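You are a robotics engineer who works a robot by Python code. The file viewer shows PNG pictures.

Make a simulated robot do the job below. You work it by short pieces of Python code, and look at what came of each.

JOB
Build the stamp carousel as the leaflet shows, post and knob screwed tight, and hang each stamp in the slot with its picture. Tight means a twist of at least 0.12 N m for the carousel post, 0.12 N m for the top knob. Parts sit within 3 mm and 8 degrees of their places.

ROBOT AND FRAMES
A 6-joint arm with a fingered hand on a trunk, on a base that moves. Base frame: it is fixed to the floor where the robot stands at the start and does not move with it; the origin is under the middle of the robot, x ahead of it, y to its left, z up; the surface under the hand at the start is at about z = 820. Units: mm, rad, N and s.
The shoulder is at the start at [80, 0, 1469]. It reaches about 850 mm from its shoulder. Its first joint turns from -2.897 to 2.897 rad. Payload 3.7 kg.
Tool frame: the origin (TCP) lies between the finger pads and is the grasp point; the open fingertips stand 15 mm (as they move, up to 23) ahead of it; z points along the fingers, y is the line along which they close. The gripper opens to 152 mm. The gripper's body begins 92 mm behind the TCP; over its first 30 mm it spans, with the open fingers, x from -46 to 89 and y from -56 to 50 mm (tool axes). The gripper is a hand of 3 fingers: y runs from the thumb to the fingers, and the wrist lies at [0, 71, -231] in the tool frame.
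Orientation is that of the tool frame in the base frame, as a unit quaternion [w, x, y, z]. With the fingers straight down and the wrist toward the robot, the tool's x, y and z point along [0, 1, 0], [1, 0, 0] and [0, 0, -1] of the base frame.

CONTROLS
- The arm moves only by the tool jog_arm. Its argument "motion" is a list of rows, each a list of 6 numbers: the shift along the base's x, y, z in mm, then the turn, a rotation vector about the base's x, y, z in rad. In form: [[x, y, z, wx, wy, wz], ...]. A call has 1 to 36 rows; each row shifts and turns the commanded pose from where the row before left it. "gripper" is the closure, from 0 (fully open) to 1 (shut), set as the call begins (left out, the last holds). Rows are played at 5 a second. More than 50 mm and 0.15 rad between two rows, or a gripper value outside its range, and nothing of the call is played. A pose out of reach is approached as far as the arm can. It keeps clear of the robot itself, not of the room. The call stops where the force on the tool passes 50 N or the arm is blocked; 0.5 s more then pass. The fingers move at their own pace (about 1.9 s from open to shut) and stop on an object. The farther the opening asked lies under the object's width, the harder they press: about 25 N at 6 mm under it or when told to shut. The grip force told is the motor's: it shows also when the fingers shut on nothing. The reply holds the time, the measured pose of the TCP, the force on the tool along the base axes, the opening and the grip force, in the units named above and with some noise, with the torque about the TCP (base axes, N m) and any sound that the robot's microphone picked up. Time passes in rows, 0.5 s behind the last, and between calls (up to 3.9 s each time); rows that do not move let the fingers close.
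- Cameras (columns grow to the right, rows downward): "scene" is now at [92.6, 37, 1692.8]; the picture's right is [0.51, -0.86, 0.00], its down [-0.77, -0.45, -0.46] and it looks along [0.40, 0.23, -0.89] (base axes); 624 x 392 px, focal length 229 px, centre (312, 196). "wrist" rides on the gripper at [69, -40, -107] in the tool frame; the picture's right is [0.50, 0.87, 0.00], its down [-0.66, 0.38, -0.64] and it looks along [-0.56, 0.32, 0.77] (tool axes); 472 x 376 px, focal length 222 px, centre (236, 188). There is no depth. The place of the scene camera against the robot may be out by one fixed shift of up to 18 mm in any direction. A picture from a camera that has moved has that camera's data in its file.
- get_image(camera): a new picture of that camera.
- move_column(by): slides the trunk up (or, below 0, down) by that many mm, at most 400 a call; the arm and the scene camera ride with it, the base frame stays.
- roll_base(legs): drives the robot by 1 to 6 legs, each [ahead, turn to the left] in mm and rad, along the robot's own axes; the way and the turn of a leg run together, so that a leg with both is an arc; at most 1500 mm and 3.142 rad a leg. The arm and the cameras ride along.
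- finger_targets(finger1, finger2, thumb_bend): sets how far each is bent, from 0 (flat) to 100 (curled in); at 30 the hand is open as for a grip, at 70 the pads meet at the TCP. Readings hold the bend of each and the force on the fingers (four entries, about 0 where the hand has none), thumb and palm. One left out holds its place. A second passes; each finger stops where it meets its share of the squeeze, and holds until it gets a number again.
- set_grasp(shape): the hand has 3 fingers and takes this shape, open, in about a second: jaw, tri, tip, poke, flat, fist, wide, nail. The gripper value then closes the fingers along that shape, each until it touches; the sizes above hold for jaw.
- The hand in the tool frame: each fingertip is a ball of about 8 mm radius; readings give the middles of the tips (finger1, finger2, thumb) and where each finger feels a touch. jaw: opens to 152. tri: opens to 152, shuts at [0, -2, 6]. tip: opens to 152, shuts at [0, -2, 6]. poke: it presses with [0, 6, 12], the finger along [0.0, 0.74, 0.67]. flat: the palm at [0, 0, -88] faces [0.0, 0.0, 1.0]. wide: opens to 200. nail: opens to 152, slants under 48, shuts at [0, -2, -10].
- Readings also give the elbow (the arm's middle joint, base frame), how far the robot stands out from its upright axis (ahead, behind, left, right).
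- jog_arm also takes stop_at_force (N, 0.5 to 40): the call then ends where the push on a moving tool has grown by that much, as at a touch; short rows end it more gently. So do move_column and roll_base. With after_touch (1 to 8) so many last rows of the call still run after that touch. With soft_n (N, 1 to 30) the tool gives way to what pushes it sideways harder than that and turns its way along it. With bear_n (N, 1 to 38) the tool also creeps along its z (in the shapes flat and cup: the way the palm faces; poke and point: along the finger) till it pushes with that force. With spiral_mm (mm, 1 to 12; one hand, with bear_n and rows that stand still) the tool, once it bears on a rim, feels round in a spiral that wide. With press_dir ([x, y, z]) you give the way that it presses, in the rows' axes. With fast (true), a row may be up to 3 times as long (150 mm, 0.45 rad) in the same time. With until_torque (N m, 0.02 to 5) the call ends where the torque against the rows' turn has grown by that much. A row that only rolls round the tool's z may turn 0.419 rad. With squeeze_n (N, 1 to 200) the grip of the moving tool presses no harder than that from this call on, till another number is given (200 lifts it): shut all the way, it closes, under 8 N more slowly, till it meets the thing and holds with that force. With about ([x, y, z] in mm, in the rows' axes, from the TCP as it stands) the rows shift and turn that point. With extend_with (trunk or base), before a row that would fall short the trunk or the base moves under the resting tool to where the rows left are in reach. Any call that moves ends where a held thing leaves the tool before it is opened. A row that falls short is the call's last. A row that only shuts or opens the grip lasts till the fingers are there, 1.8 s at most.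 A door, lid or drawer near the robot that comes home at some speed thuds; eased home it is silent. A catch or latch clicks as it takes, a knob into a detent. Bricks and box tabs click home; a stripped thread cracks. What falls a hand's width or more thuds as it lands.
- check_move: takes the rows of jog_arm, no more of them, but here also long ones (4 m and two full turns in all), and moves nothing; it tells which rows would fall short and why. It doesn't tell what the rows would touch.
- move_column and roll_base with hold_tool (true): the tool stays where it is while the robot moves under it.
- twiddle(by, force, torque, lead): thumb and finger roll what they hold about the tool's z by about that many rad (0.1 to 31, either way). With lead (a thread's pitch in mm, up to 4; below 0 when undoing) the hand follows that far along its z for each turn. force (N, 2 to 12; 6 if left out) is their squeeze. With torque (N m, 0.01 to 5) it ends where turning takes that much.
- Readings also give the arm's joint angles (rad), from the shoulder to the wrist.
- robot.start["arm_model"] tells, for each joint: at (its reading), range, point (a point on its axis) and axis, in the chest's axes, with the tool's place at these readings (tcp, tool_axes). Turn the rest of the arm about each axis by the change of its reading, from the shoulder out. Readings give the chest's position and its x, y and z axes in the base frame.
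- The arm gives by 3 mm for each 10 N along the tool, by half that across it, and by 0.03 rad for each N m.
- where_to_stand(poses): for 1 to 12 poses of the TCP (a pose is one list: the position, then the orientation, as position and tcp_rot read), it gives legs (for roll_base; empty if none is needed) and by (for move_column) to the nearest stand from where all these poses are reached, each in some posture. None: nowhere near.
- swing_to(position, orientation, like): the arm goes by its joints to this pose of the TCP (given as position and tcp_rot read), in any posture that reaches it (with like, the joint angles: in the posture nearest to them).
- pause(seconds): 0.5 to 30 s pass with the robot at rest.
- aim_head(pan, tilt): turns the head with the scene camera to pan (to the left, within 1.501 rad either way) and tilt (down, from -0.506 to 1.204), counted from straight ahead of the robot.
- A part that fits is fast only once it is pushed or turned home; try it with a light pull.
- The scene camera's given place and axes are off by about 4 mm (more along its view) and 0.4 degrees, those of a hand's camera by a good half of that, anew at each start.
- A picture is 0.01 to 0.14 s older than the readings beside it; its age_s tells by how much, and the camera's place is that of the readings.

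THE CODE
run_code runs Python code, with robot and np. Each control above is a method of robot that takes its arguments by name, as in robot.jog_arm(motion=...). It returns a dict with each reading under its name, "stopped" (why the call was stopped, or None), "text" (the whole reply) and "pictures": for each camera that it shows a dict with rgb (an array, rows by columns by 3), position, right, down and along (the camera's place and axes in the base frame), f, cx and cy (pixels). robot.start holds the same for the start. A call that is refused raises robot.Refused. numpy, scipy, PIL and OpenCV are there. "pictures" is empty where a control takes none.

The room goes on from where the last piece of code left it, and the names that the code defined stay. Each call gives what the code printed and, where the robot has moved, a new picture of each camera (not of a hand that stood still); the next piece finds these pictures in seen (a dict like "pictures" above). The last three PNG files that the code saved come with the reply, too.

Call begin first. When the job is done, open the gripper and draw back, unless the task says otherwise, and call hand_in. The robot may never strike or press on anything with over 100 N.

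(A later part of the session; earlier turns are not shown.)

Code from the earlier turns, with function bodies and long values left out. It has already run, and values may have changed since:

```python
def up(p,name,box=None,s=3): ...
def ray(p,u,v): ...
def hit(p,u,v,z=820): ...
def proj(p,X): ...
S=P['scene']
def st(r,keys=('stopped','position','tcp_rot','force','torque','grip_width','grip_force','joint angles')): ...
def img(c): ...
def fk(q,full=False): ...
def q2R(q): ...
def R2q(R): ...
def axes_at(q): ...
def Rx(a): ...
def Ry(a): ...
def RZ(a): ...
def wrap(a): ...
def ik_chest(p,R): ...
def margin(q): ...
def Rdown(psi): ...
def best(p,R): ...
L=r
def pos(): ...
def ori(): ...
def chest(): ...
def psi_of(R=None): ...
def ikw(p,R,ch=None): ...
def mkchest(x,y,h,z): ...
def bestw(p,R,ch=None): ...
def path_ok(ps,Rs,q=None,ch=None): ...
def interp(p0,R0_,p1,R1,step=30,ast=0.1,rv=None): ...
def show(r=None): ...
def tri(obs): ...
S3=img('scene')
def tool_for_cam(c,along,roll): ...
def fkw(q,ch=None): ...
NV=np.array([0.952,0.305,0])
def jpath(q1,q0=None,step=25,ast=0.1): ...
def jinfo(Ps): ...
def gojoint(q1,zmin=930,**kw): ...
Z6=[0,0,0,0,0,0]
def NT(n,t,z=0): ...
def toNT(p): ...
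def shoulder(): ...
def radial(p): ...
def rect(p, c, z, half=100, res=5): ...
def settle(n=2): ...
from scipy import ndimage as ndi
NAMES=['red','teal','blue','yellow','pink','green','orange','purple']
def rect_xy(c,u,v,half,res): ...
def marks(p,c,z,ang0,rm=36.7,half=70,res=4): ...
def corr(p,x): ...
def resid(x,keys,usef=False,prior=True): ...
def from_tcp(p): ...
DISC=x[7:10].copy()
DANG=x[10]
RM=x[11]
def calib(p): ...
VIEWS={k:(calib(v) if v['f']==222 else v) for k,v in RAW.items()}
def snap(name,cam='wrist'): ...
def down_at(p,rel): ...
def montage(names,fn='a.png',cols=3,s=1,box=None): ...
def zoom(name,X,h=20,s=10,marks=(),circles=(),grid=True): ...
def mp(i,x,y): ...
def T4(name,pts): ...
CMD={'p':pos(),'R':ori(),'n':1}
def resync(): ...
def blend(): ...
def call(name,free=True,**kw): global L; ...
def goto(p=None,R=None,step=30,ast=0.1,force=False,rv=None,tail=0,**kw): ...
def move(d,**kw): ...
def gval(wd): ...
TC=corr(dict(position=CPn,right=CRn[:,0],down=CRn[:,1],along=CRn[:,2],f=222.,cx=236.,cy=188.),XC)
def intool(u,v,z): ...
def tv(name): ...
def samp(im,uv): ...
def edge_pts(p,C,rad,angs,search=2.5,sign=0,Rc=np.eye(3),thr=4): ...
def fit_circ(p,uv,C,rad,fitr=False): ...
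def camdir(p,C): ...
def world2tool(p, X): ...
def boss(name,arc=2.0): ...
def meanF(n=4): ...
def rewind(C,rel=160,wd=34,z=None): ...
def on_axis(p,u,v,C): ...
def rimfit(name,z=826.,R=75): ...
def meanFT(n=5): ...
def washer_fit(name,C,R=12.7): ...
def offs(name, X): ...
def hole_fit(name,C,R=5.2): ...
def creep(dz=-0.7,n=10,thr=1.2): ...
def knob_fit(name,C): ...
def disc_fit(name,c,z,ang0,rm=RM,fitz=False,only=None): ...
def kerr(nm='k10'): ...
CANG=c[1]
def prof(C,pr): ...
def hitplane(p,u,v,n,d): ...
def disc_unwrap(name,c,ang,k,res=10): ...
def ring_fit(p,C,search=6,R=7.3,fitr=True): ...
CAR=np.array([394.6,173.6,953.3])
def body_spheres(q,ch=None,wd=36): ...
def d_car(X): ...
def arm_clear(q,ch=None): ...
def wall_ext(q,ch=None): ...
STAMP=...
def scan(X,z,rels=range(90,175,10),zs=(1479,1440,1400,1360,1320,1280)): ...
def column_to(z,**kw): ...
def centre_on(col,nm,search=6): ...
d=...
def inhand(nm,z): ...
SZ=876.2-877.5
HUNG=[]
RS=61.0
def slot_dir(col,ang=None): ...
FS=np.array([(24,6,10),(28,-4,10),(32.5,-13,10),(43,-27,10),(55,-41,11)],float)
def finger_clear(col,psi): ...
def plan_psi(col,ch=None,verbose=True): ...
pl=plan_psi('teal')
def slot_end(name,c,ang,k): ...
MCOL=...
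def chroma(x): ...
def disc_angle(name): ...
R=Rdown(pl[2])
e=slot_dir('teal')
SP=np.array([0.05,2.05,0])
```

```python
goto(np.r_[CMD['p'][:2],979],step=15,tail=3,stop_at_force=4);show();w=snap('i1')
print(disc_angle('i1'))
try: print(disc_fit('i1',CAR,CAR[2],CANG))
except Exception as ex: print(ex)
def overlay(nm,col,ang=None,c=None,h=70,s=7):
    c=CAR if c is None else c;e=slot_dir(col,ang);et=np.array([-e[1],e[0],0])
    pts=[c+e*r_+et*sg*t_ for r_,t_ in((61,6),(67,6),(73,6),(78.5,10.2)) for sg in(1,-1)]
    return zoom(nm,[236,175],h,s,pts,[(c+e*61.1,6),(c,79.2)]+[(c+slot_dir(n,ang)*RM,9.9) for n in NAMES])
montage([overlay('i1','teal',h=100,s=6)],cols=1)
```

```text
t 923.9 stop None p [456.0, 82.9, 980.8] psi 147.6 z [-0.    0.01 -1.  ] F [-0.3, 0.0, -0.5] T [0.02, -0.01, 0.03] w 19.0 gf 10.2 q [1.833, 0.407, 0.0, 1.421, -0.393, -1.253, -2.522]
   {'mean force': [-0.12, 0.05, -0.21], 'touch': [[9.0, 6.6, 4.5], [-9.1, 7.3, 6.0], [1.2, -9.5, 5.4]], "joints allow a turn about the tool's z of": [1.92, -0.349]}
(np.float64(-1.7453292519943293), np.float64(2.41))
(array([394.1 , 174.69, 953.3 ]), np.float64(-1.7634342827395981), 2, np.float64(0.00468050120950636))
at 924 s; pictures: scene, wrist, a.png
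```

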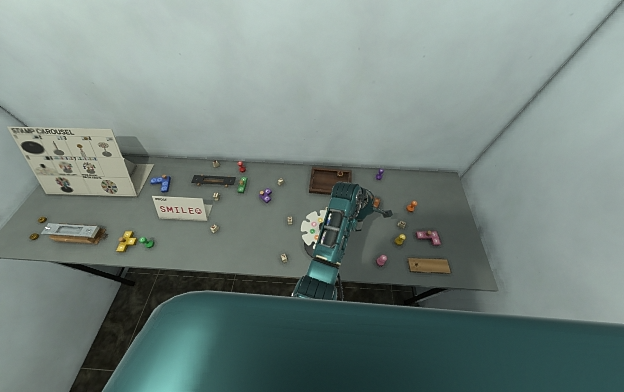

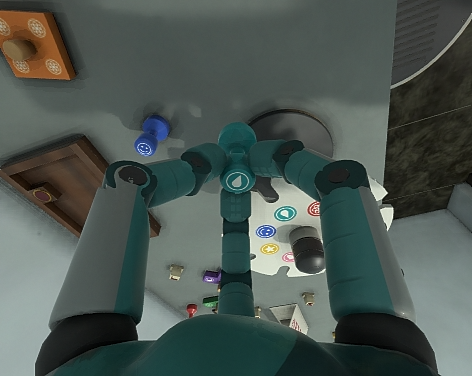

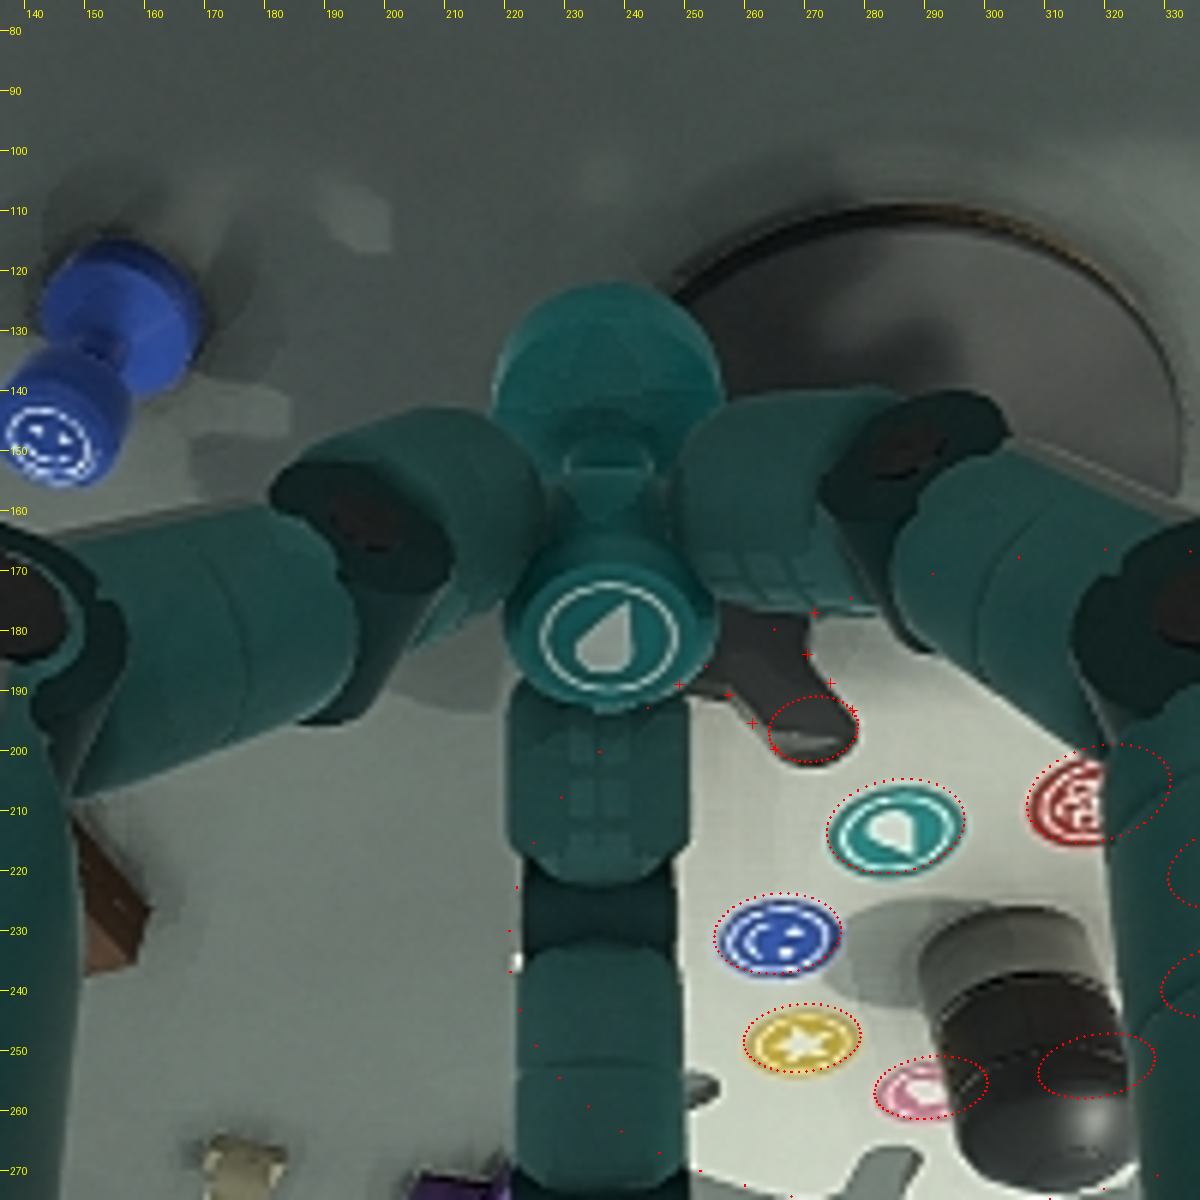

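```python
def stamp_world(nm,zt=27):
    # neck point of the held stamp in the world, by that picture's camera pose
    p=VIEWS[nm];c=inhand(nm,SZ)[0];t=np.r_[c[:2],zt]
    C=np.stack([p['right'],p['down'],p['along']],1);Ct=np.stack([TC['right'],TC['down'],TC['along']],1)
    return p['position']+C@(Ct.T@(t-TC['position']))
def slot_err(nm,col):
    try:
        c,a,n,res=disc_fit(nm,CAR,CAR[2],CANG)
        if n<2 or np.linalg.norm(c-CAR)>3: raise Exception
    except Exception: c,a,n,res=CAR,CANG,0,0
    e=slot_dir(col,a);et=np.array([-e[1],e[0],0]);X=stamp_world(nm)-c
    print('marks',n,'res %.2f'%res,'centre off',(c-CAR)[:2],'ang %.1f'%np.degrees(a),'stamp r %.1f side %.1f z %.1f'%(X@e,X@et,X[2]))
    return X@e,X@et,e,et
r_,s_,e,et=slot_err('i1','teal')
move(-e*(r_-88)-et*s_,step=5,tail=2,stop_at_force=2.5);snap('i2');r_,s_,e,et=slot_err('i2','teal')
move(-e*(r_-68)-et*s_*0.7,step=2.5,tail=3,stop_at_force=2.5);show();snap('i3');r_,s_,e,et=slot_err('i3','teal')
montage([overlay('i2','teal'),overlay('i3','teal')],cols=2,s=0.75)
```

```text
marks 2 res 0.00 centre off [-0.5   1.09] ang -101.0 stamp r 109.4 side -0.8 z -0.4
marks 0 res 0.00 centre off [0. 0.] ang -101.6 stamp r 87.1 side 0.6 z -0.6
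t 928.5 stop None p [432.6, 116.0, 979.8] psi 147.6 z [-0.    0.01 -1.  ] F [-0.9, -0.3, 0.8] T [-0.03, 0.0, 0.01] w 18.8 gf 9.6 q [1.749, 0.347, 0.0, 1.517, -0.433, -1.318, -2.461]
   {'mean force': [0.23, -0.15, -0.4], 'touch': [[9.6, 5.7, 4.2], [-10.1, 7.6, 4.5], [-0.5, -10.2, 5.8]], "joints allow a turn about the tool's z of": [1.396, -0.349]}
marks 0 res 0.00 centre off [0. 0.] ang -101.6 stamp r 67.6 side -0.3 z -0.7
at 928 s; pictures: scene, wrist, a.png
```

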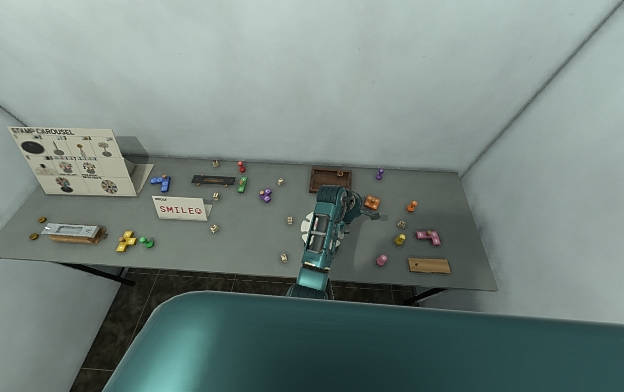

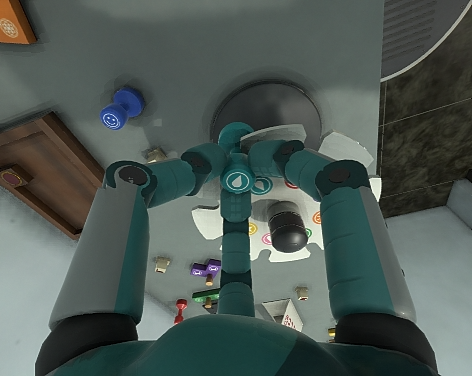

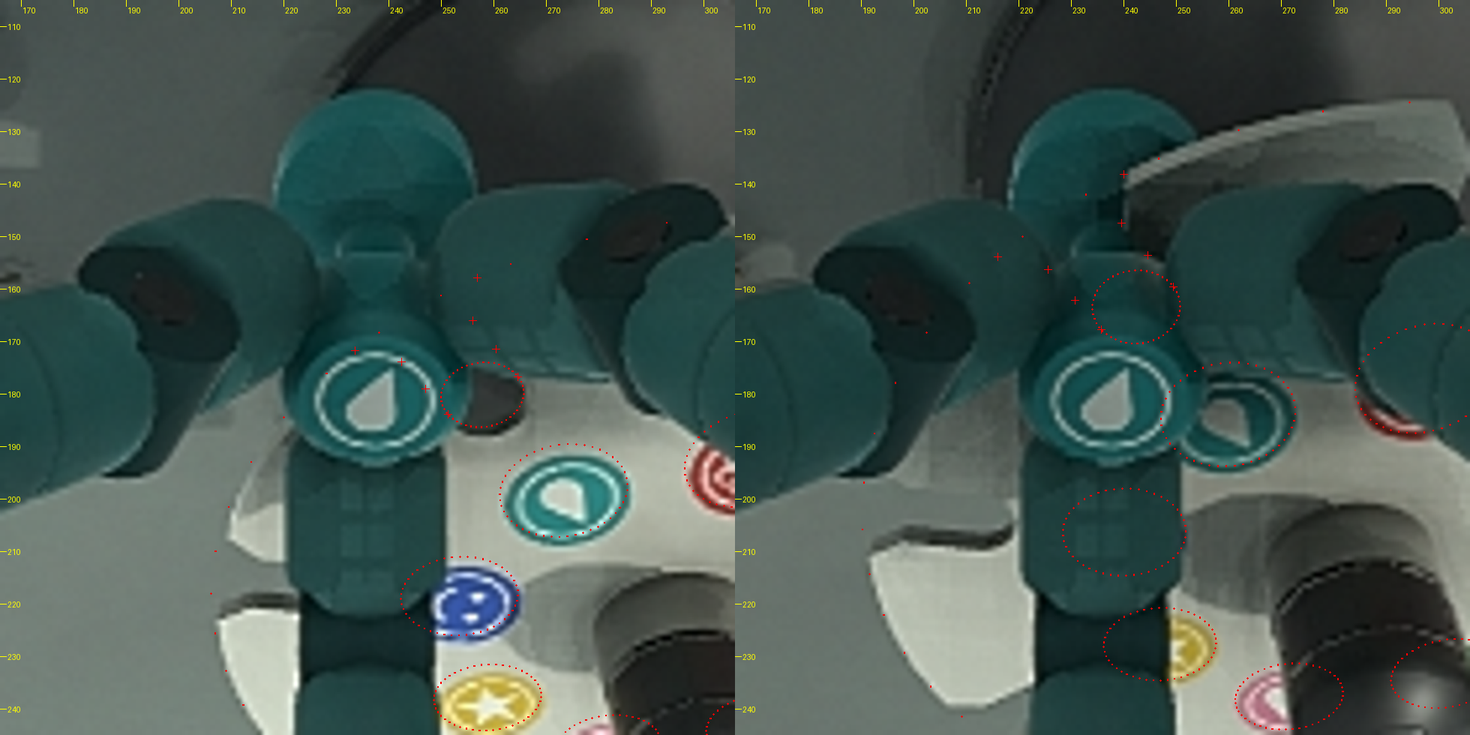

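```python
move(-e*(r_-61.0),step=1,tail=3,stop_at_force=2.0);show();snap('i4');r_,s_,e,et=slot_err('i4','teal')
r=call('jog_arm',motion=[[0,0,-0.7,0,0,0]]*20,stop_at_force=2.0);show();print(meanF());snap('i5');slot_err('i5','teal')
montage([overlay('i4','teal'),overlay('i5','teal')],cols=2,s=0.75)
```

```text
t 931.0 stop None p [429.1, 121.5, 981.2] psi 147.6 z [-0.    0.01 -1.  ] F [0.6, 0.5, -0.2] T [0.02, 0.03, 0.02] w 18.8 gf 10.2 q [1.735, 0.339, 0.0, 1.529, -0.44, -1.326, -2.449]
   {'mean force': [-0.19, 0.34, 0.09], 'touch': [[9.5, 6.4, 5.1], [-9.7, 6.7, 5.5], [0.2, -9.4, 6.0]], "joints allow a turn about the tool's z of": [1.396, -0.349]}
marks 0 res 0.00 centre off [0. 0.] ang -101.6 stamp r 62.2 side -0.2 z -0.3
t 934.9 stop stopped in row 17: the force on the tool changed by as much as was asked; the commanded pose now lies on the row's line, as far along as the tool got p [429.0, 121.9, 969.2] psi 147.6 z [-0.    0.01 -1.  ] F [-0.3, 0.6, 1.2] T [-0.02, -0.04, -0.03] w 18.8 gf 10.0 q [1.735, 0.335, 0.0, 1.494, -0.443, -1.293, -2.433]
   {'touch': [[10.0, 6.6, 5.2], [-9.6, 7.2, 6.3], [-0.6, -10.4, 6.6]], "joints allow a turn about the tool's z of": [1.571, -0.349], 'stopped in row 17': "the force on the tool changed by as much as was asked; the commanded pose now lies on the row's line, as far along as the tool got"}
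[ 0.23 -0.11  0.67]
marks 0 res 0.00 centre off [0. 0.] ang -101.6 stamp r 61.0 side -1.0 z -10.9
at 936 s; pictures: scene, wrist, a.png
```

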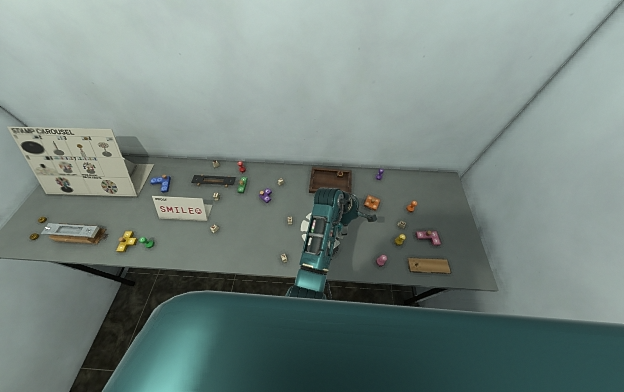

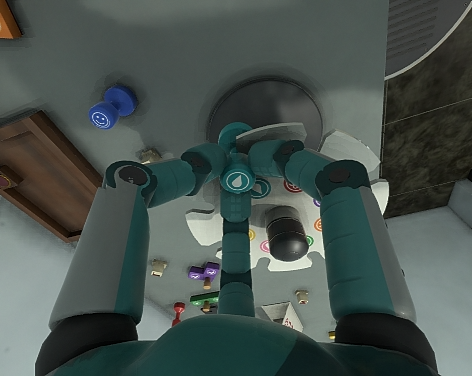

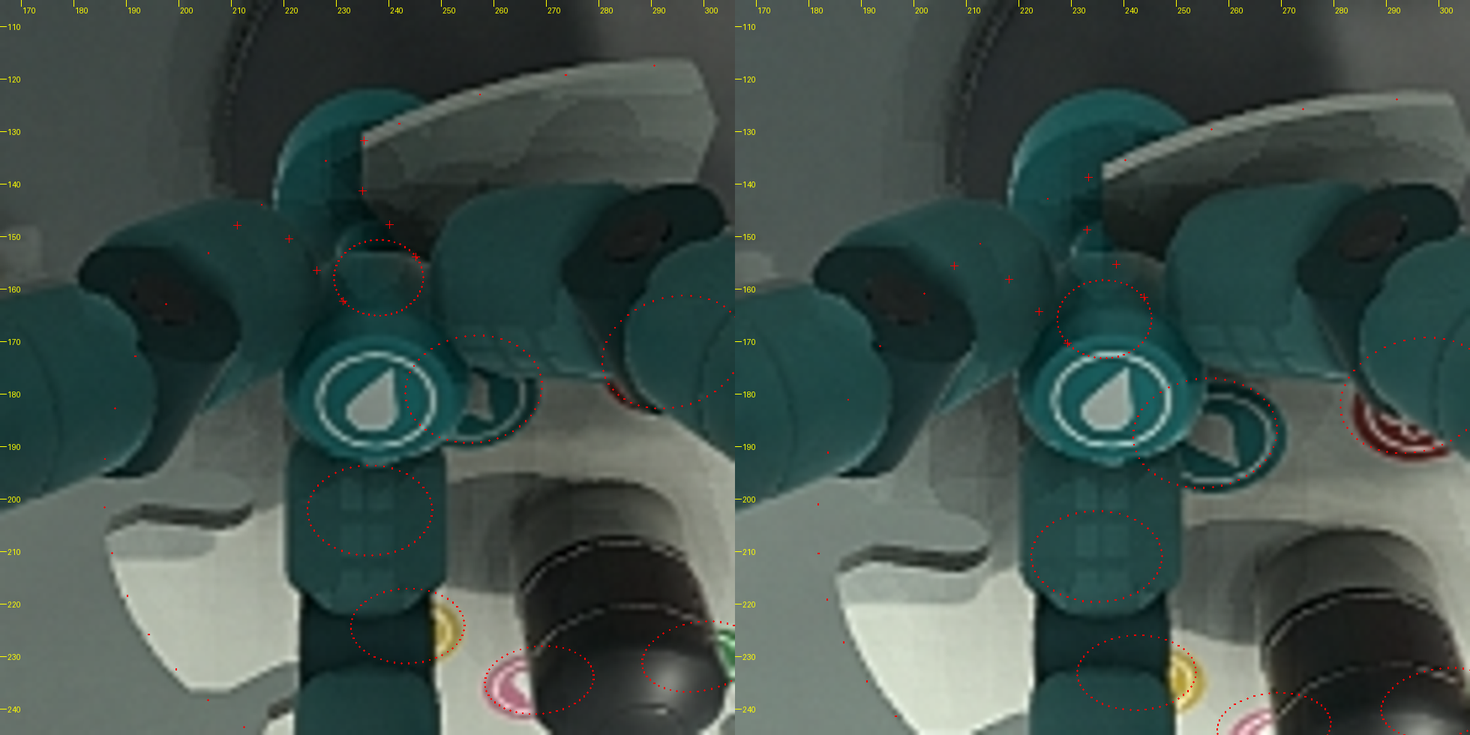

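```python
move(-e*1.0+[0,0,1.0],tail=3);show()
call('jog_arm',motion=[Z6]*3,gripper=gval(34));show();snap('i6')
move([0,0,45],step=9,tail=1)
def survey(nm,z=1045,rel=135):
    goto(np.r_[CAR[:2],z],down_at(CAR,rel),gripper=0.1,tail=7);snap(nm)
def seats(nm,ztop=None):
    global CANG
    a,sc=disc_angle(nm);c,a,n,res=disc_fit(nm,CAR,CAR[2],a,fitz=True);CANG=a
    print('disc',c,'ang %.1f'%np.degrees(a),n,round(res,2))
    for h in HUNG:
        e=slot_dir(h,a);et=np.array([-e[1],e[0],0]);x=ring_fit(nm,c+e*RS+[0,0,HT_ if ztop is None else ztop],search=5,R=6.5);X=x[0]-c
        print('  ',h,'r %.1f side %.1f'%(X@e,X@et),x[1:])
    return c
HT_=18.0;HUNG=['teal']
survey('v0');c=seats('v0')
montage([rect(VIEWS['v0'],CAR,CAR[2]+HT_,90,5)],cols=1)
```

```text
t 937.5 stop None p [429.5, 122.6, 970.2] psi 147.6 z [-0.    0.01 -1.  ] F [-0.2, 0.0, 0.0] T [0.01, -0.04, 0.02] w 18.8 gf 9.8 q [1.731, 0.333, 0.0, 1.501, -0.445, -1.3, -2.433]
   {'mean force': [-0.09, 0.07, -0.16], 'touch': [[9.7, 7.8, 4.6], [-9.9, 6.8, 5.0], [-0.8, -10.5, 6.3]], "joints allow a turn about the tool's z of": [1.571, -0.349]}
t 939.1 stop None p [429.6, 122.6, 970.2] psi 147.6 z [-0.    0.01 -1.  ] F [0.3, 0.1, 0.2] T [0.02, 0.02, 0.0] w 34.8 gf 0.0 q [1.731, 0.333, 0.0, 1.501, -0.445, -1.3, -2.433]
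   {'mean force': [-0.06, -0.1, 0.01], "joints allow a turn about the tool's z of": [1.571, -0.349]}
disc [394.63 173.98 954.91] ang -101.2 7 0.05
   teal r 60.7 side -0.8 (np.float64(6.57), np.float64(0.07), 40, np.float64(118.2))
at 943 s; pictures: scene, wrist, a.png
```

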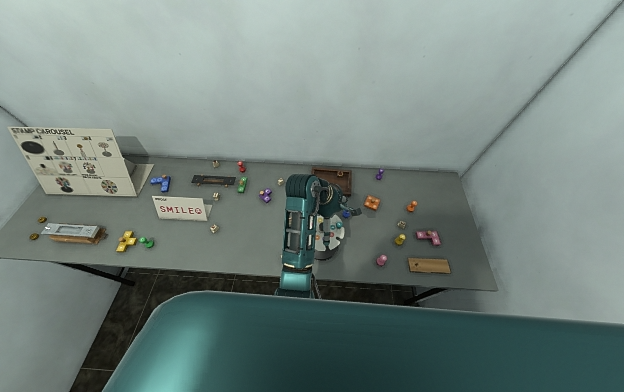

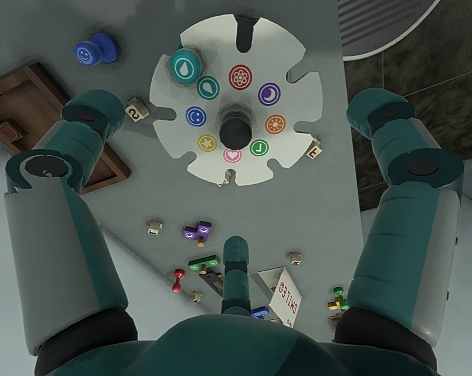

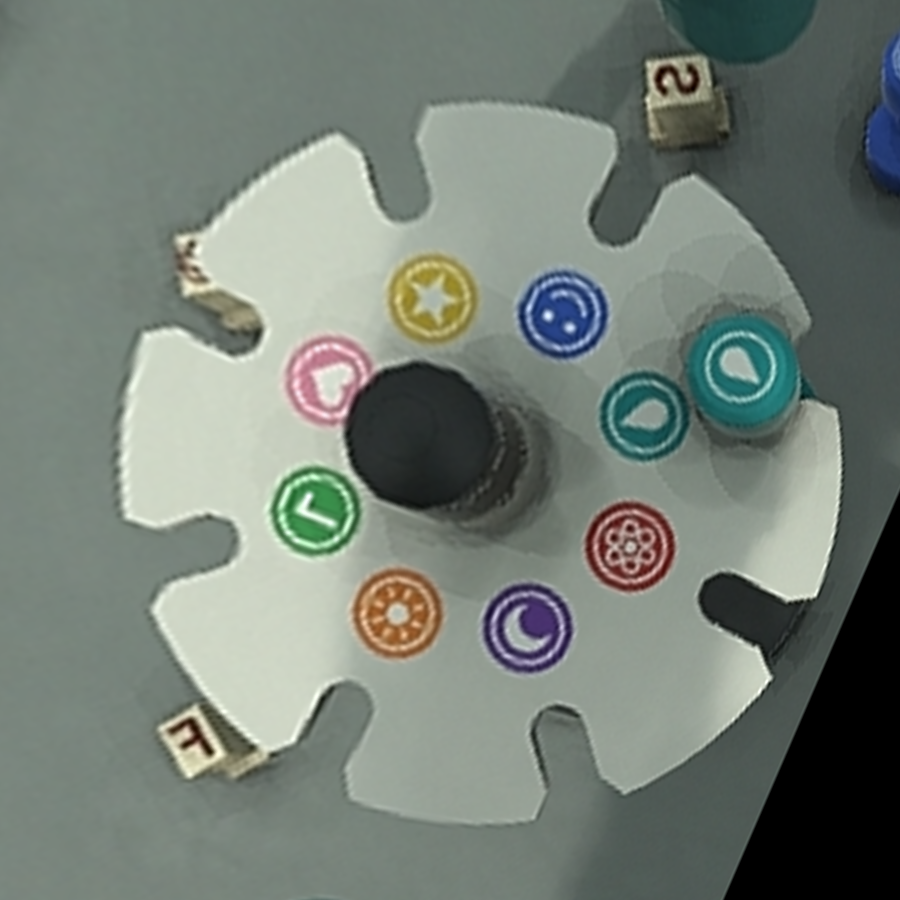

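```python
def dark_line(p,a,b,n=25,w=5):
    g=p['rgb'].astype(float).mean(2)[...,None];a=np.array(a,float);b=np.array(b,float);d=(b-a)/np.linalg.norm(b-a);nn=np.array([-d[1],d[0]])
    s=np.arange(-w,w+.01,0.2);out=[]
    for t in np.linspace(0,1,n):
        uv=a+(b-a)*t+s[:,None]*nn;v=ndi.gaussian_filter1d(samp(g,uv)[:,0],2,mode='nearest');out.append(uv[np.argmin(v)])
    return np.array(out)
def vline(obs):
    A=[];B=[]
    for p,uv in obs:
        for u,v in uv:
            o,d=ray(p,u,v);nn=np.array([-d[1],d[0]]);nn/=np.linalg.norm(nn);A.append(nn);B.append(nn@o[:2])
    x=np.linalg.lstsq(np.array(A),np.array(B),rcond=None)[0];return toNT(x),np.std(np.array(A)@x-B)
sc=snap('s_now','scene')
up(sc,'a.png',None,2)
sd=VIEWS['s_d0']
oR=[(sd,dark_line(sd,(520,166),(618,83))),(sc,dark_line(sc,(480,152),(610,18)))]
print('right corner',vline(oR+[(S,dark_line(S,(495,164),(615,69)))]),vline(oR))
oL=[(S3,dark_line(S3,(298,130),(291,10))),(sd,dark_line(sd,(8,72),(50,112)))]
print('left corner',vline(oL),vline(oL+[(S,dark_line(S,(4,27),(45,66)))]))
print('table back corner',toNT(hit(sd,1254/2.5,433/2.5)),toNT(hit(S,479,171)))
print('purple/red by scene',toNT(hit(sd,1058/2.5,446/2.5,828)),toNT(hit(sd,708/2.5,425/2.5,828)))
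for v,pts in(('r3',[(190,285),(310,296)]),('m6',[(60,288),(300,313)])):
    print(v,[toNT(hit(VIEWS[v],*q_)) for q_ in pts])
montage([zoom('r3',[260,290],50,8),zoom('d4',[165,290],50,8)],'b.png',cols=2)
```

```text
right corner (array([ 834.16, -651.19]), np.float64(1.0944346008321204)) (array([ 834.91, -652.05]), np.float64(1.0653215975542998))
left corner (array([ 832.83, 1430.4 ]), np.float64(0.9925644896068088)) (array([ 831.69, 1429.34]), np.float64(0.8942845932821134))
table back corner [ 834.05 -608.33  820.  ] [ 833.3 -607.7  820. ]
purple/red by scene [ 769.   -218.81  828.  ] [772.95 448.64 828.  ]
r3 [array([ 819.89, -423.13,  820.  ]), array([826.43, -71.27, 820.  ])]
m6 [array([ 867.69, -175.89,  820.  ]), array([817.29, 323.31, 820.  ])]
at 943 s; pictures: a.png, b.png
```

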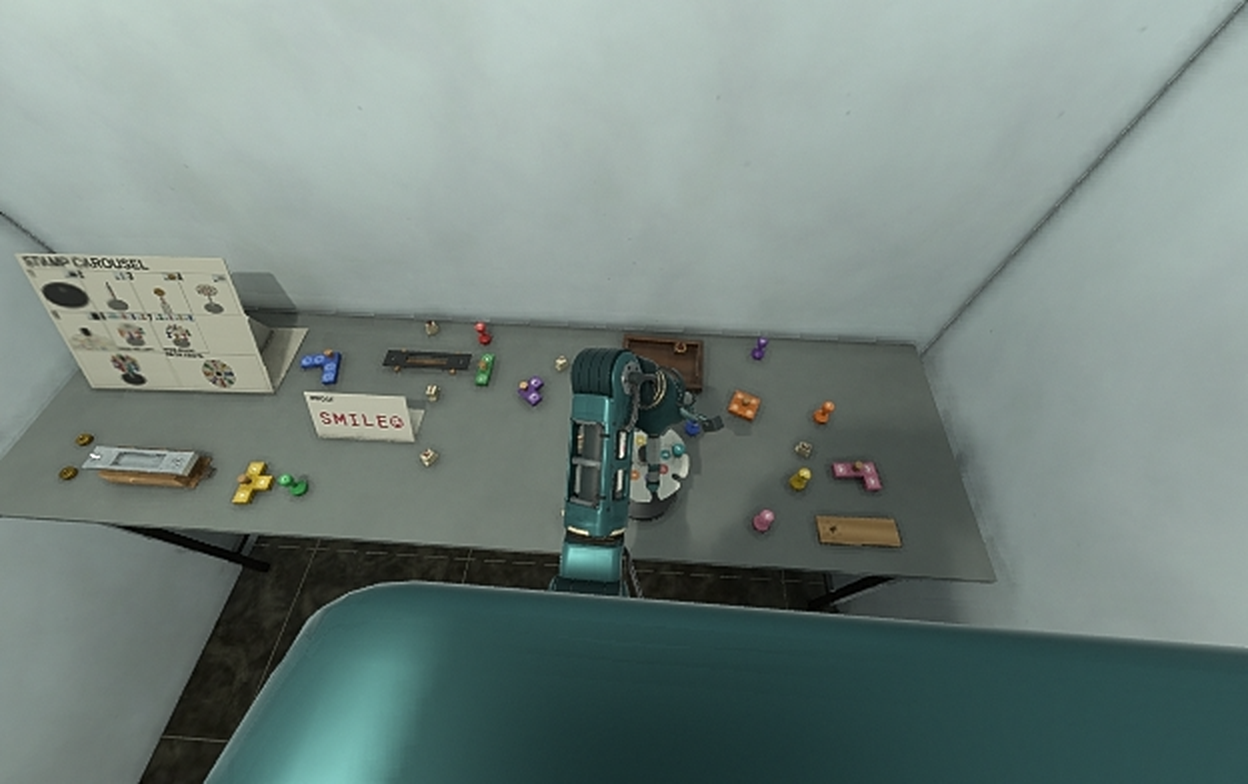

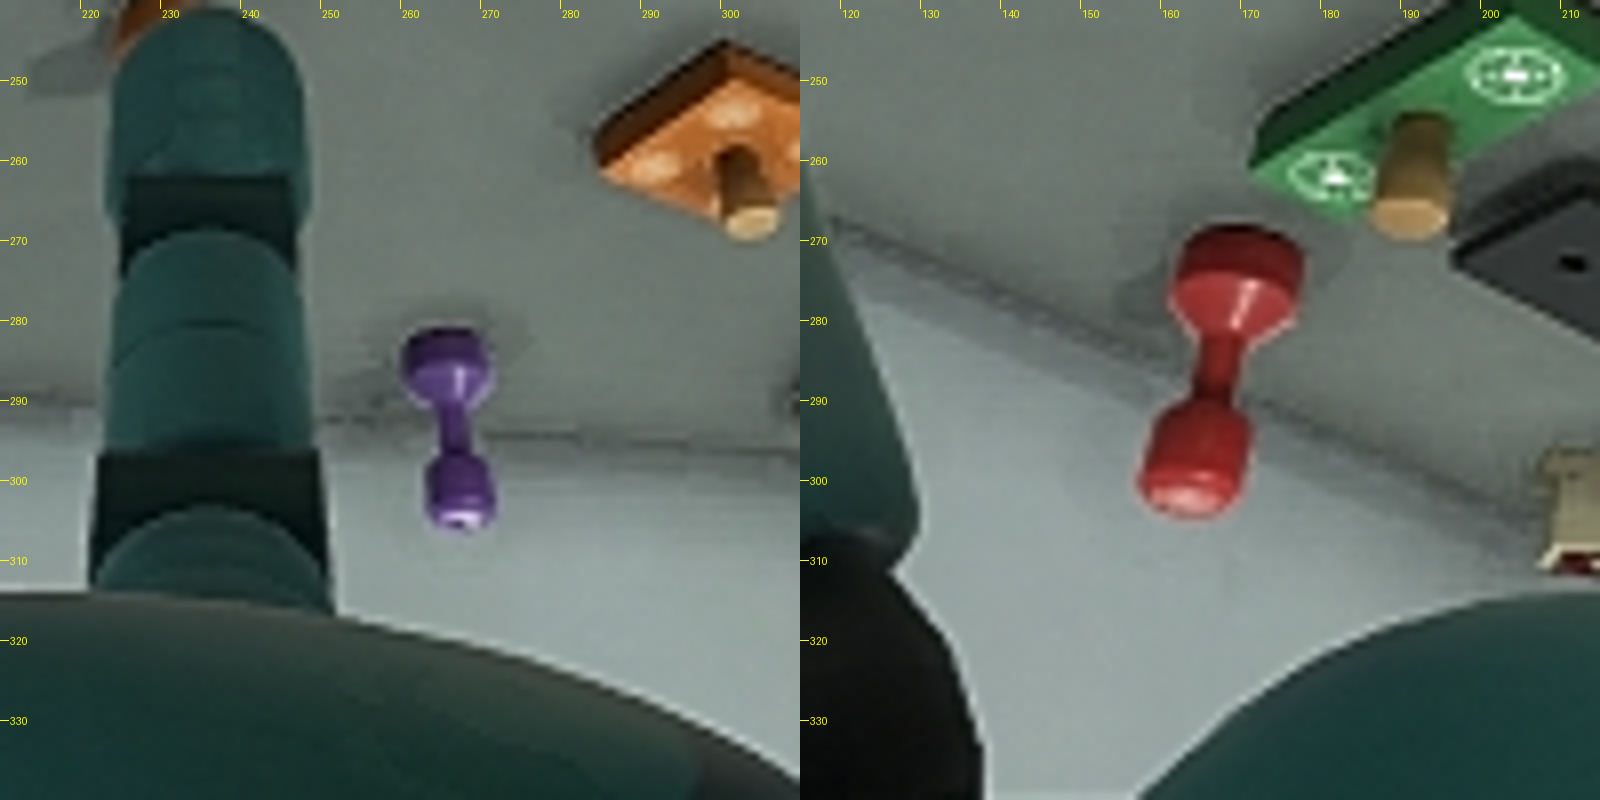

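```python
X,e_=tri([(VIEWS['d2'],147.3,326.2),(VIEWS['d4'],163,302.3),(VIEWS['q1'],167,303.5),(VIEWS['d7'],114.5,247.5)]);print('red',toNT(X),np.array(e_).T)
print(toNT(hit(VIEWS['d2'],147.3,326.2,877.5)),toNT(hit(VIEWS['d4'],163,302.3,877.5)))
STAMP['red']=NT(777,452,877.5)
call('jog_arm',motion=[Z6],gripper=gval(36))
c,C=chest();print(toNT(c))
HT0=np.arctan2(NV[1],NV[0]);HT1=HT0+np.pi/2
def heading(): c,C=chest();return np.arctan2(C[1,0],C[0,0])
call('roll_base',legs=[[float(420-toNT(c)[1]),0]]);show();print(toNT(chest()[0]),heading())
r=call('roll_base',legs=[[0,float(HT0-heading())]],hold_tool=True);show();print(toNT(chest()[0]),heading())
call('aim_head',pan=0,tilt=1.05)
```

```text
red [778.75 448.14 872.7 ] [[ 1.1  0.9  0.1 -2. ]
 [-2.1 -1.6 -0.7  3.4]]
[774.06 445.14 877.5 ] [774.82 444.74 877.5 ]
[  -0.94   26.54 1476.9 ]
t 948.1 stop None p [274.8, 556.9, 1045.8] psi 144.5 z [ 0.01 -0.   -1.  ] F [0.3, 0.3, 0.0] T [0.02, -0.01, -0.05] w 36.7 gf 0.0 q [1.578, 0.33, 0.0, 1.801, -0.541, -1.639, -2.403]
[   2.04  430.36 1477.  ] 1.8751845497420003
t 961.3 stop None p [274.7, 553.4, 1045.7] psi 144.2 z [ 0.01 -0.01 -1.  ] F [-0.6, 1.0, -0.5] T [0.02, 0.0, -0.02] w 36.7 gf 0.1 q [-0.243, 0.147, 0.0, 2.077, -0.67, -1.834, -2.279]
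[   1.67  430.16 1477.3 ] 0.30457902370226736
at 963 s; pictures: scene, wrist
```

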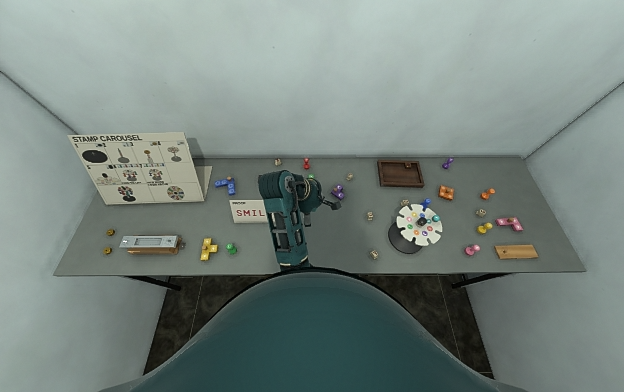

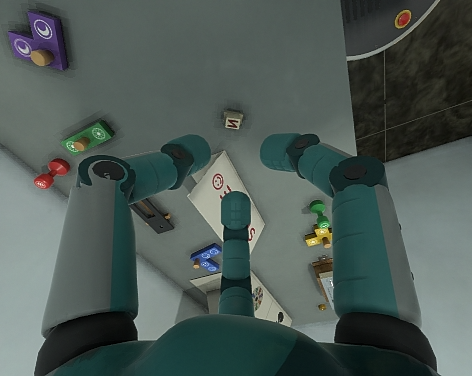

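```python
STAMP['red']=NT(775,446,877.5)
r=call('roll_base',legs=[[150,0]]);show();print(toNT(shoulder()),heading(),r['stands out'])
scan(STAMP['red'],876,zs=(1440,1400,1360,1320));scan(STAMP['red'],1000,zs=(1479,1400,1360,1320))
print(np.degrees(HT0+np.radians(120)-radial(STAMP['red'])))
```

```text
t 965.2 stop None p [419.8, 599.0, 1046.3] psi 144.2 z [ 0.01 -0.01 -1.  ] F [-1.1, -0.4, -1.4] T [0.01, -0.01, 0.01] w 36.7 gf 0.0 q [-0.243, 0.147, 0.0, 2.077, -0.668, -1.834, -2.279]
[ 234.22  426.33 1478.06] 0.3049905805198963 [482.0, 268.0, 304.0, 304.0]
1440  90:   -     100:   -     110:   -     120:   -     130:0.52/343 140:0.65/335 150:0.68/323 160:0.42/314 170:0.15/307
1400  90:   -     100:   -     110:0.55/335 120:0.71/330 130:0.82/318 140:0.79/308 150:0.57/299 160:0.35/292 170:0.11/285
1360  90:0.47/340 100:0.50/331 110:0.56/318 120:0.63/308 130:0.70/299 140:0.70/291 150:0.50/284 160:0.30/277 170:0.08/271
1320  90:0.30/322 100:0.36/313 110:0.44/304 120:0.51/296 130:0.58/288 140:0.63/281 150:0.45/274 160:0.26/268 170:0.06/262
1479  90:0.44/363 100:0.48/359 110:0.54/358 120:0.61/361 130:0.69/356 140:0.69/346 150:0.50/338 160:0.29/331 170:0.08/325
1400  90:0.18/359 100:0.25/349 110:0.32/339 120:0.39/330 130:0.46/321 140:0.52/313 150:0.39/306 160:0.22/298 170:0.04/292
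1360  90:0.09/345 100:0.16/336 110:0.23/328 120:0.30/319 130:0.36/311 140:0.42/304 150:0.35/296 160:0.19/289 170:0.03/282
1320  90:0.01/334 100:0.08/328 110:0.15/320 120:0.21/313 130:0.27/306 140:0.32/298 150:0.31/291 160:0.16/283 170:0.01/276
117.94649468650947
at 965 s; pictures: scene, wrist
```

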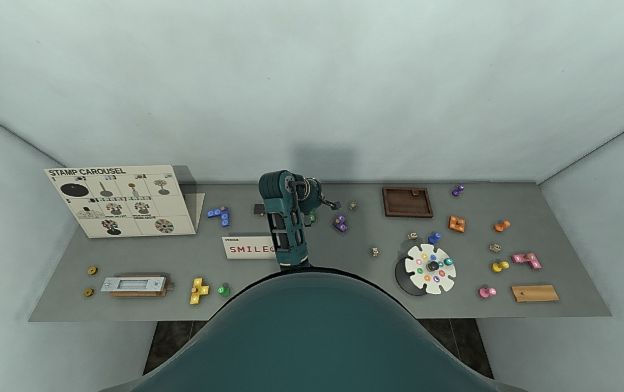

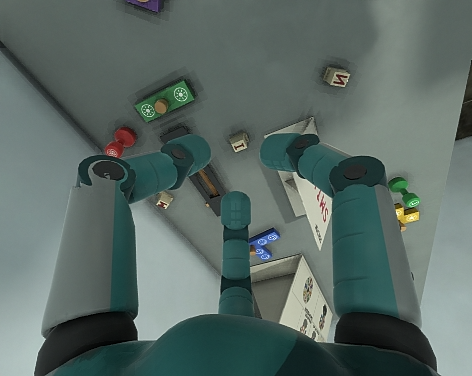

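```python
RW=Rdown(HT0+np.radians(120))
X=STAMP['red'];goto(np.r_[(X-NV*40)[:2],1030],RW)
column_to(1385);settle();show();snap('s0');c=ring_fit('s0',X,search=8,R=6.5);print(c,toNT(c[0]));STAMP['red']=c[0]
im=rect(VIEWS['s0'],NT(790,446),820,80,5).copy()
for n_ in range(720,870,10):
    y=int((80-(n_-790))*5);im[y,::8]=[255,255,0] if n_%50 else [255,0,0]
montage([im,zoom('s0',c[0],40,10,[c[0]])],cols=2,s=0.9)
```

```text
t 969.1 stop None p [560.8, 647.2, 937.3] psi 137.8 z [-0.  0. -1.] F [-0.3, -0.1, -0.5] T [-0.06, 0.0, -0.02] w 36.7 gf 0.0 q [-0.173, 0.564, 0.0, 1.337, -0.646, -1.609, -2.051]
   {'mean force': [0.32, 0.01, -0.07], "joints allow a turn about the tool's z of": [0.873, -0.873]}
(array([593.47, 656.75, 877.5 ]), np.float64(6.19), np.float64(0.17), 28, np.float64(-0.8)) [765.29 444.21 877.5 ]
at 969 s; pictures: scene, wrist, a.png
```

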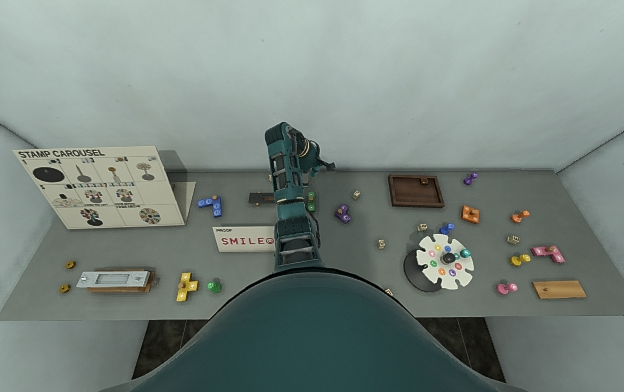

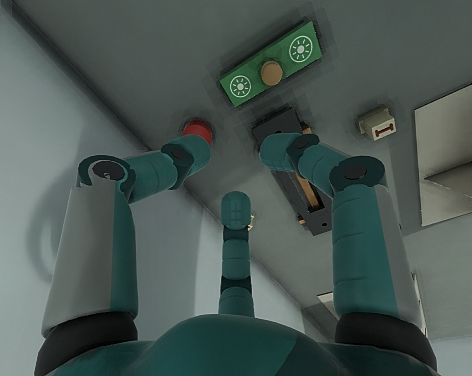

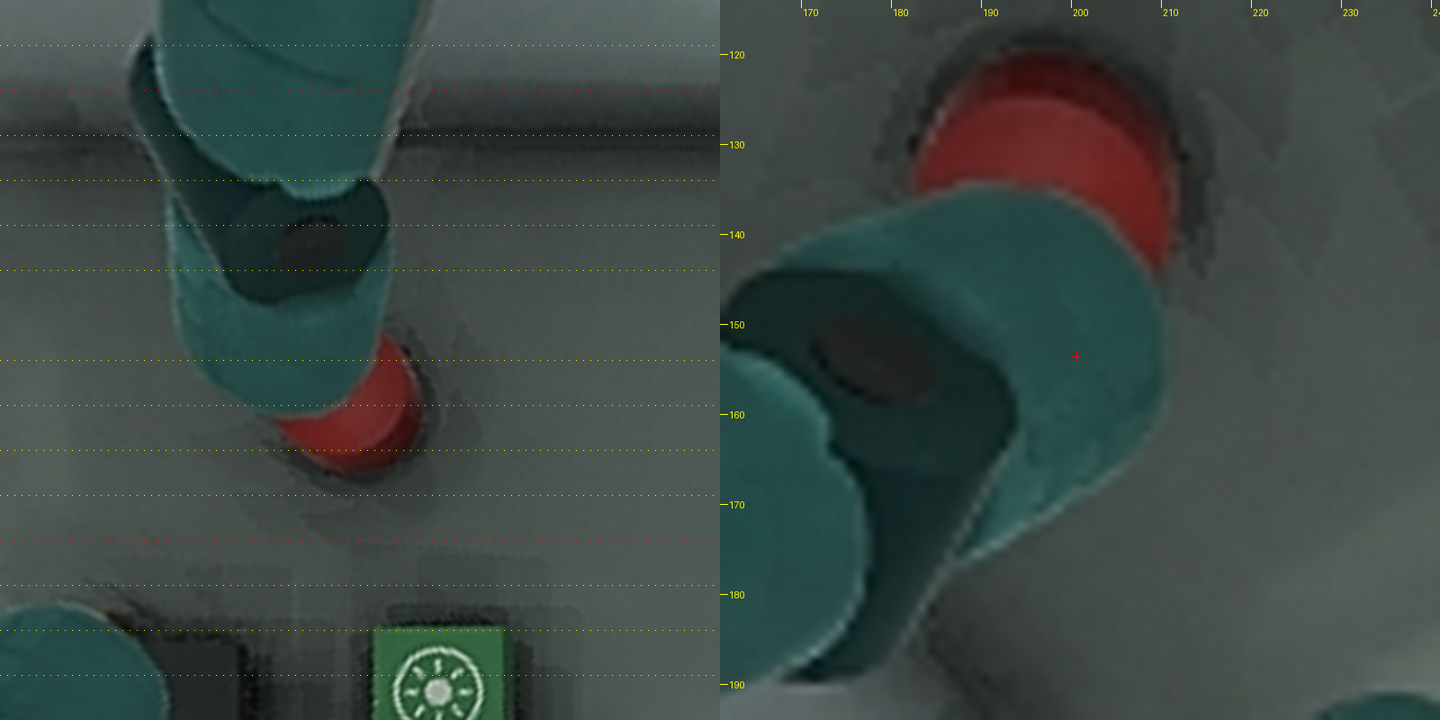

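```python
STAMP['red']=NT(779,448,877.5)
goto(np.r_[STAMP['red'][:2],930],RW,step=4,tail=3,stop_at_force=2.5);show()
d=centre_on('red','s0')
montage([zoom('s0',STAMP['red'],40,10,[STAMP['red']])],cols=1)
```

```text
t 972.5 stop None p [605.3, 664.2, 929.0] psi 137.6 z [ 0.  0. -1.] F [-0.3, -0.1, -0.2] T [-0.01, 0.0, 0.01] w 36.7 gf 0.0 q [-0.164, 0.731, 0.0, 0.988, -0.649, -1.454, -1.944]
   {'mean force': [0.21, 0.01, -0.01], "joints allow a turn about the tool's z of": [0.524, -0.873]}
red (array([604.25, 662.95, 877.5 ]), np.float64(6.53), np.float64(0.09), 40, np.float64(51.0)) shift [-0.02 -2.71  0.  ]
at 973 s; pictures: scene, wrist, a.png
```

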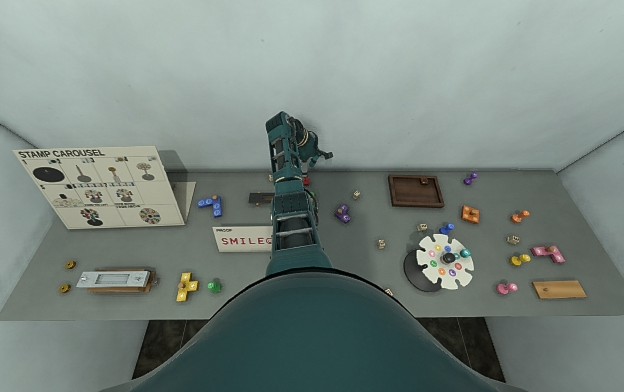

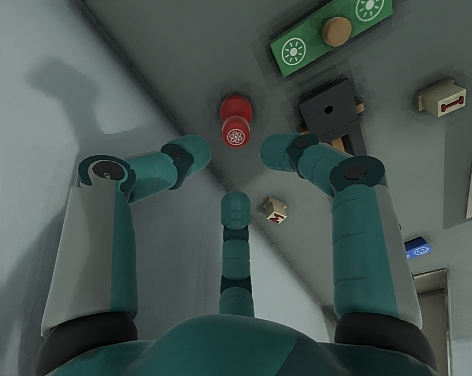

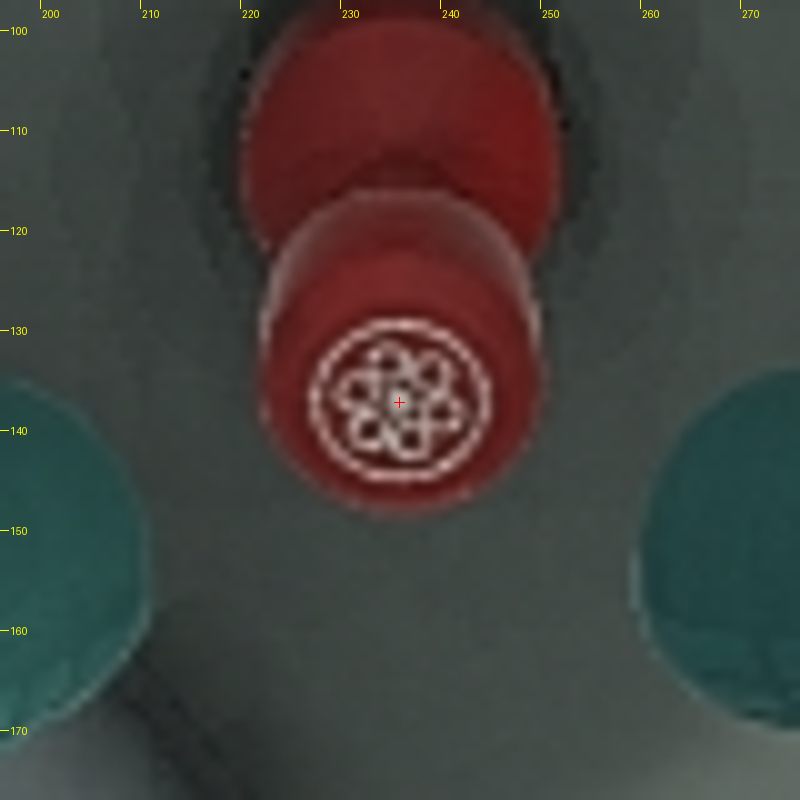

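```python
def pick(col,d,zg=877.3):
    global SZ,SP
    r=goto(np.r_[(CMD['p']+d)[:2],897],step=8,tail=3,stop_at_force=4);assert not r['stopped']
    d=centre_on(col,'s1',3)
    r=goto(np.r_[(CMD['p']+d*0.8)[:2],zg],step=5,tail=3,gripper=gval(33),stop_at_force=4);assert not r['stopped']
    d=centre_on(col,'s2',3)
    if np.linalg.norm(d)>1.3: move(d*0.6,tail=2);d=centre_on(col,'s2',3)
    SZ=world2tool(VIEWS['s2'],STAMP[col])[2]
    r=call('jog_arm',motion=[Z6]*7,gripper=1.0,squeeze_n=10);show();snap('s3')
    assert 15<L['grip_width']<24
    move([0,0,12],step=4,tail=3);snap('s4');c=inhand('s4',SZ);SP=np.r_[c[0][:2],0];print('SZ',SZ,'in hand',c,L['grip_width'])
    montage([zoom(n,[236,160],45,5) for n in('s2','s3','s4')],cols=3)
pick('red',d)
move(-NV*40+[0,0,25],step=10);show()
```

```text
red (array([604.43, 662.57, 877.5 ]), np.float64(6.48), np.float64(0.08), 40, np.float64(48.5)) shift [ 0.43 -0.03  0.  ]
red (array([604.96, 662.27, 877.5 ]), np.float64(6.47), np.float64(0.05), 40, np.float64(71.9)) shift [-0.16 -0.63  0.  ]
t 978.6 stop None p [606.0, 662.6, 875.7] psi 137.6 z [ 0.  0. -1.] F [0.7, 0.1, 0.5] T [0.01, -0.01, 0.01] w 18.6 gf 10.1 q [-0.161, 0.75, 0.0, 0.756, -0.675, -1.283, -1.813]
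   {'mean force': [0.09, -0.06, -0.06], 'touch': [[10.3, 5.1, 5.9], [-10.4, 5.4, 6.3], [-0.2, -10.1, 6.0]], "joints allow a turn about the tool's z of": [0.349, -0.873]}
SZ -0.9756532581514534 in hand (array([ 0.58,  1.  , -0.98]), np.float64(6.54), np.float64(0.07), 36, np.float64(52.6)) 18.6
t 981.4 stop None p [566.9, 649.8, 912.5] psi 137.8 z [ 0.  0. -1.] F [-0.1, 0.6, -0.1] T [0.02, 0.0, 0.0] w 18.6 gf 10.3 q [-0.173, 0.572, 0.0, 1.23, -0.648, -1.525, -1.988]
   {'touch': [[10.2, 4.7, 6.3], [-10.3, 6.2, 6.1], [-0.2, -9.6, 6.8]], "joints allow a turn about the tool's z of": [1.222, -0.873]}
at 981 s; pictures: scene, wrist, a.png
```

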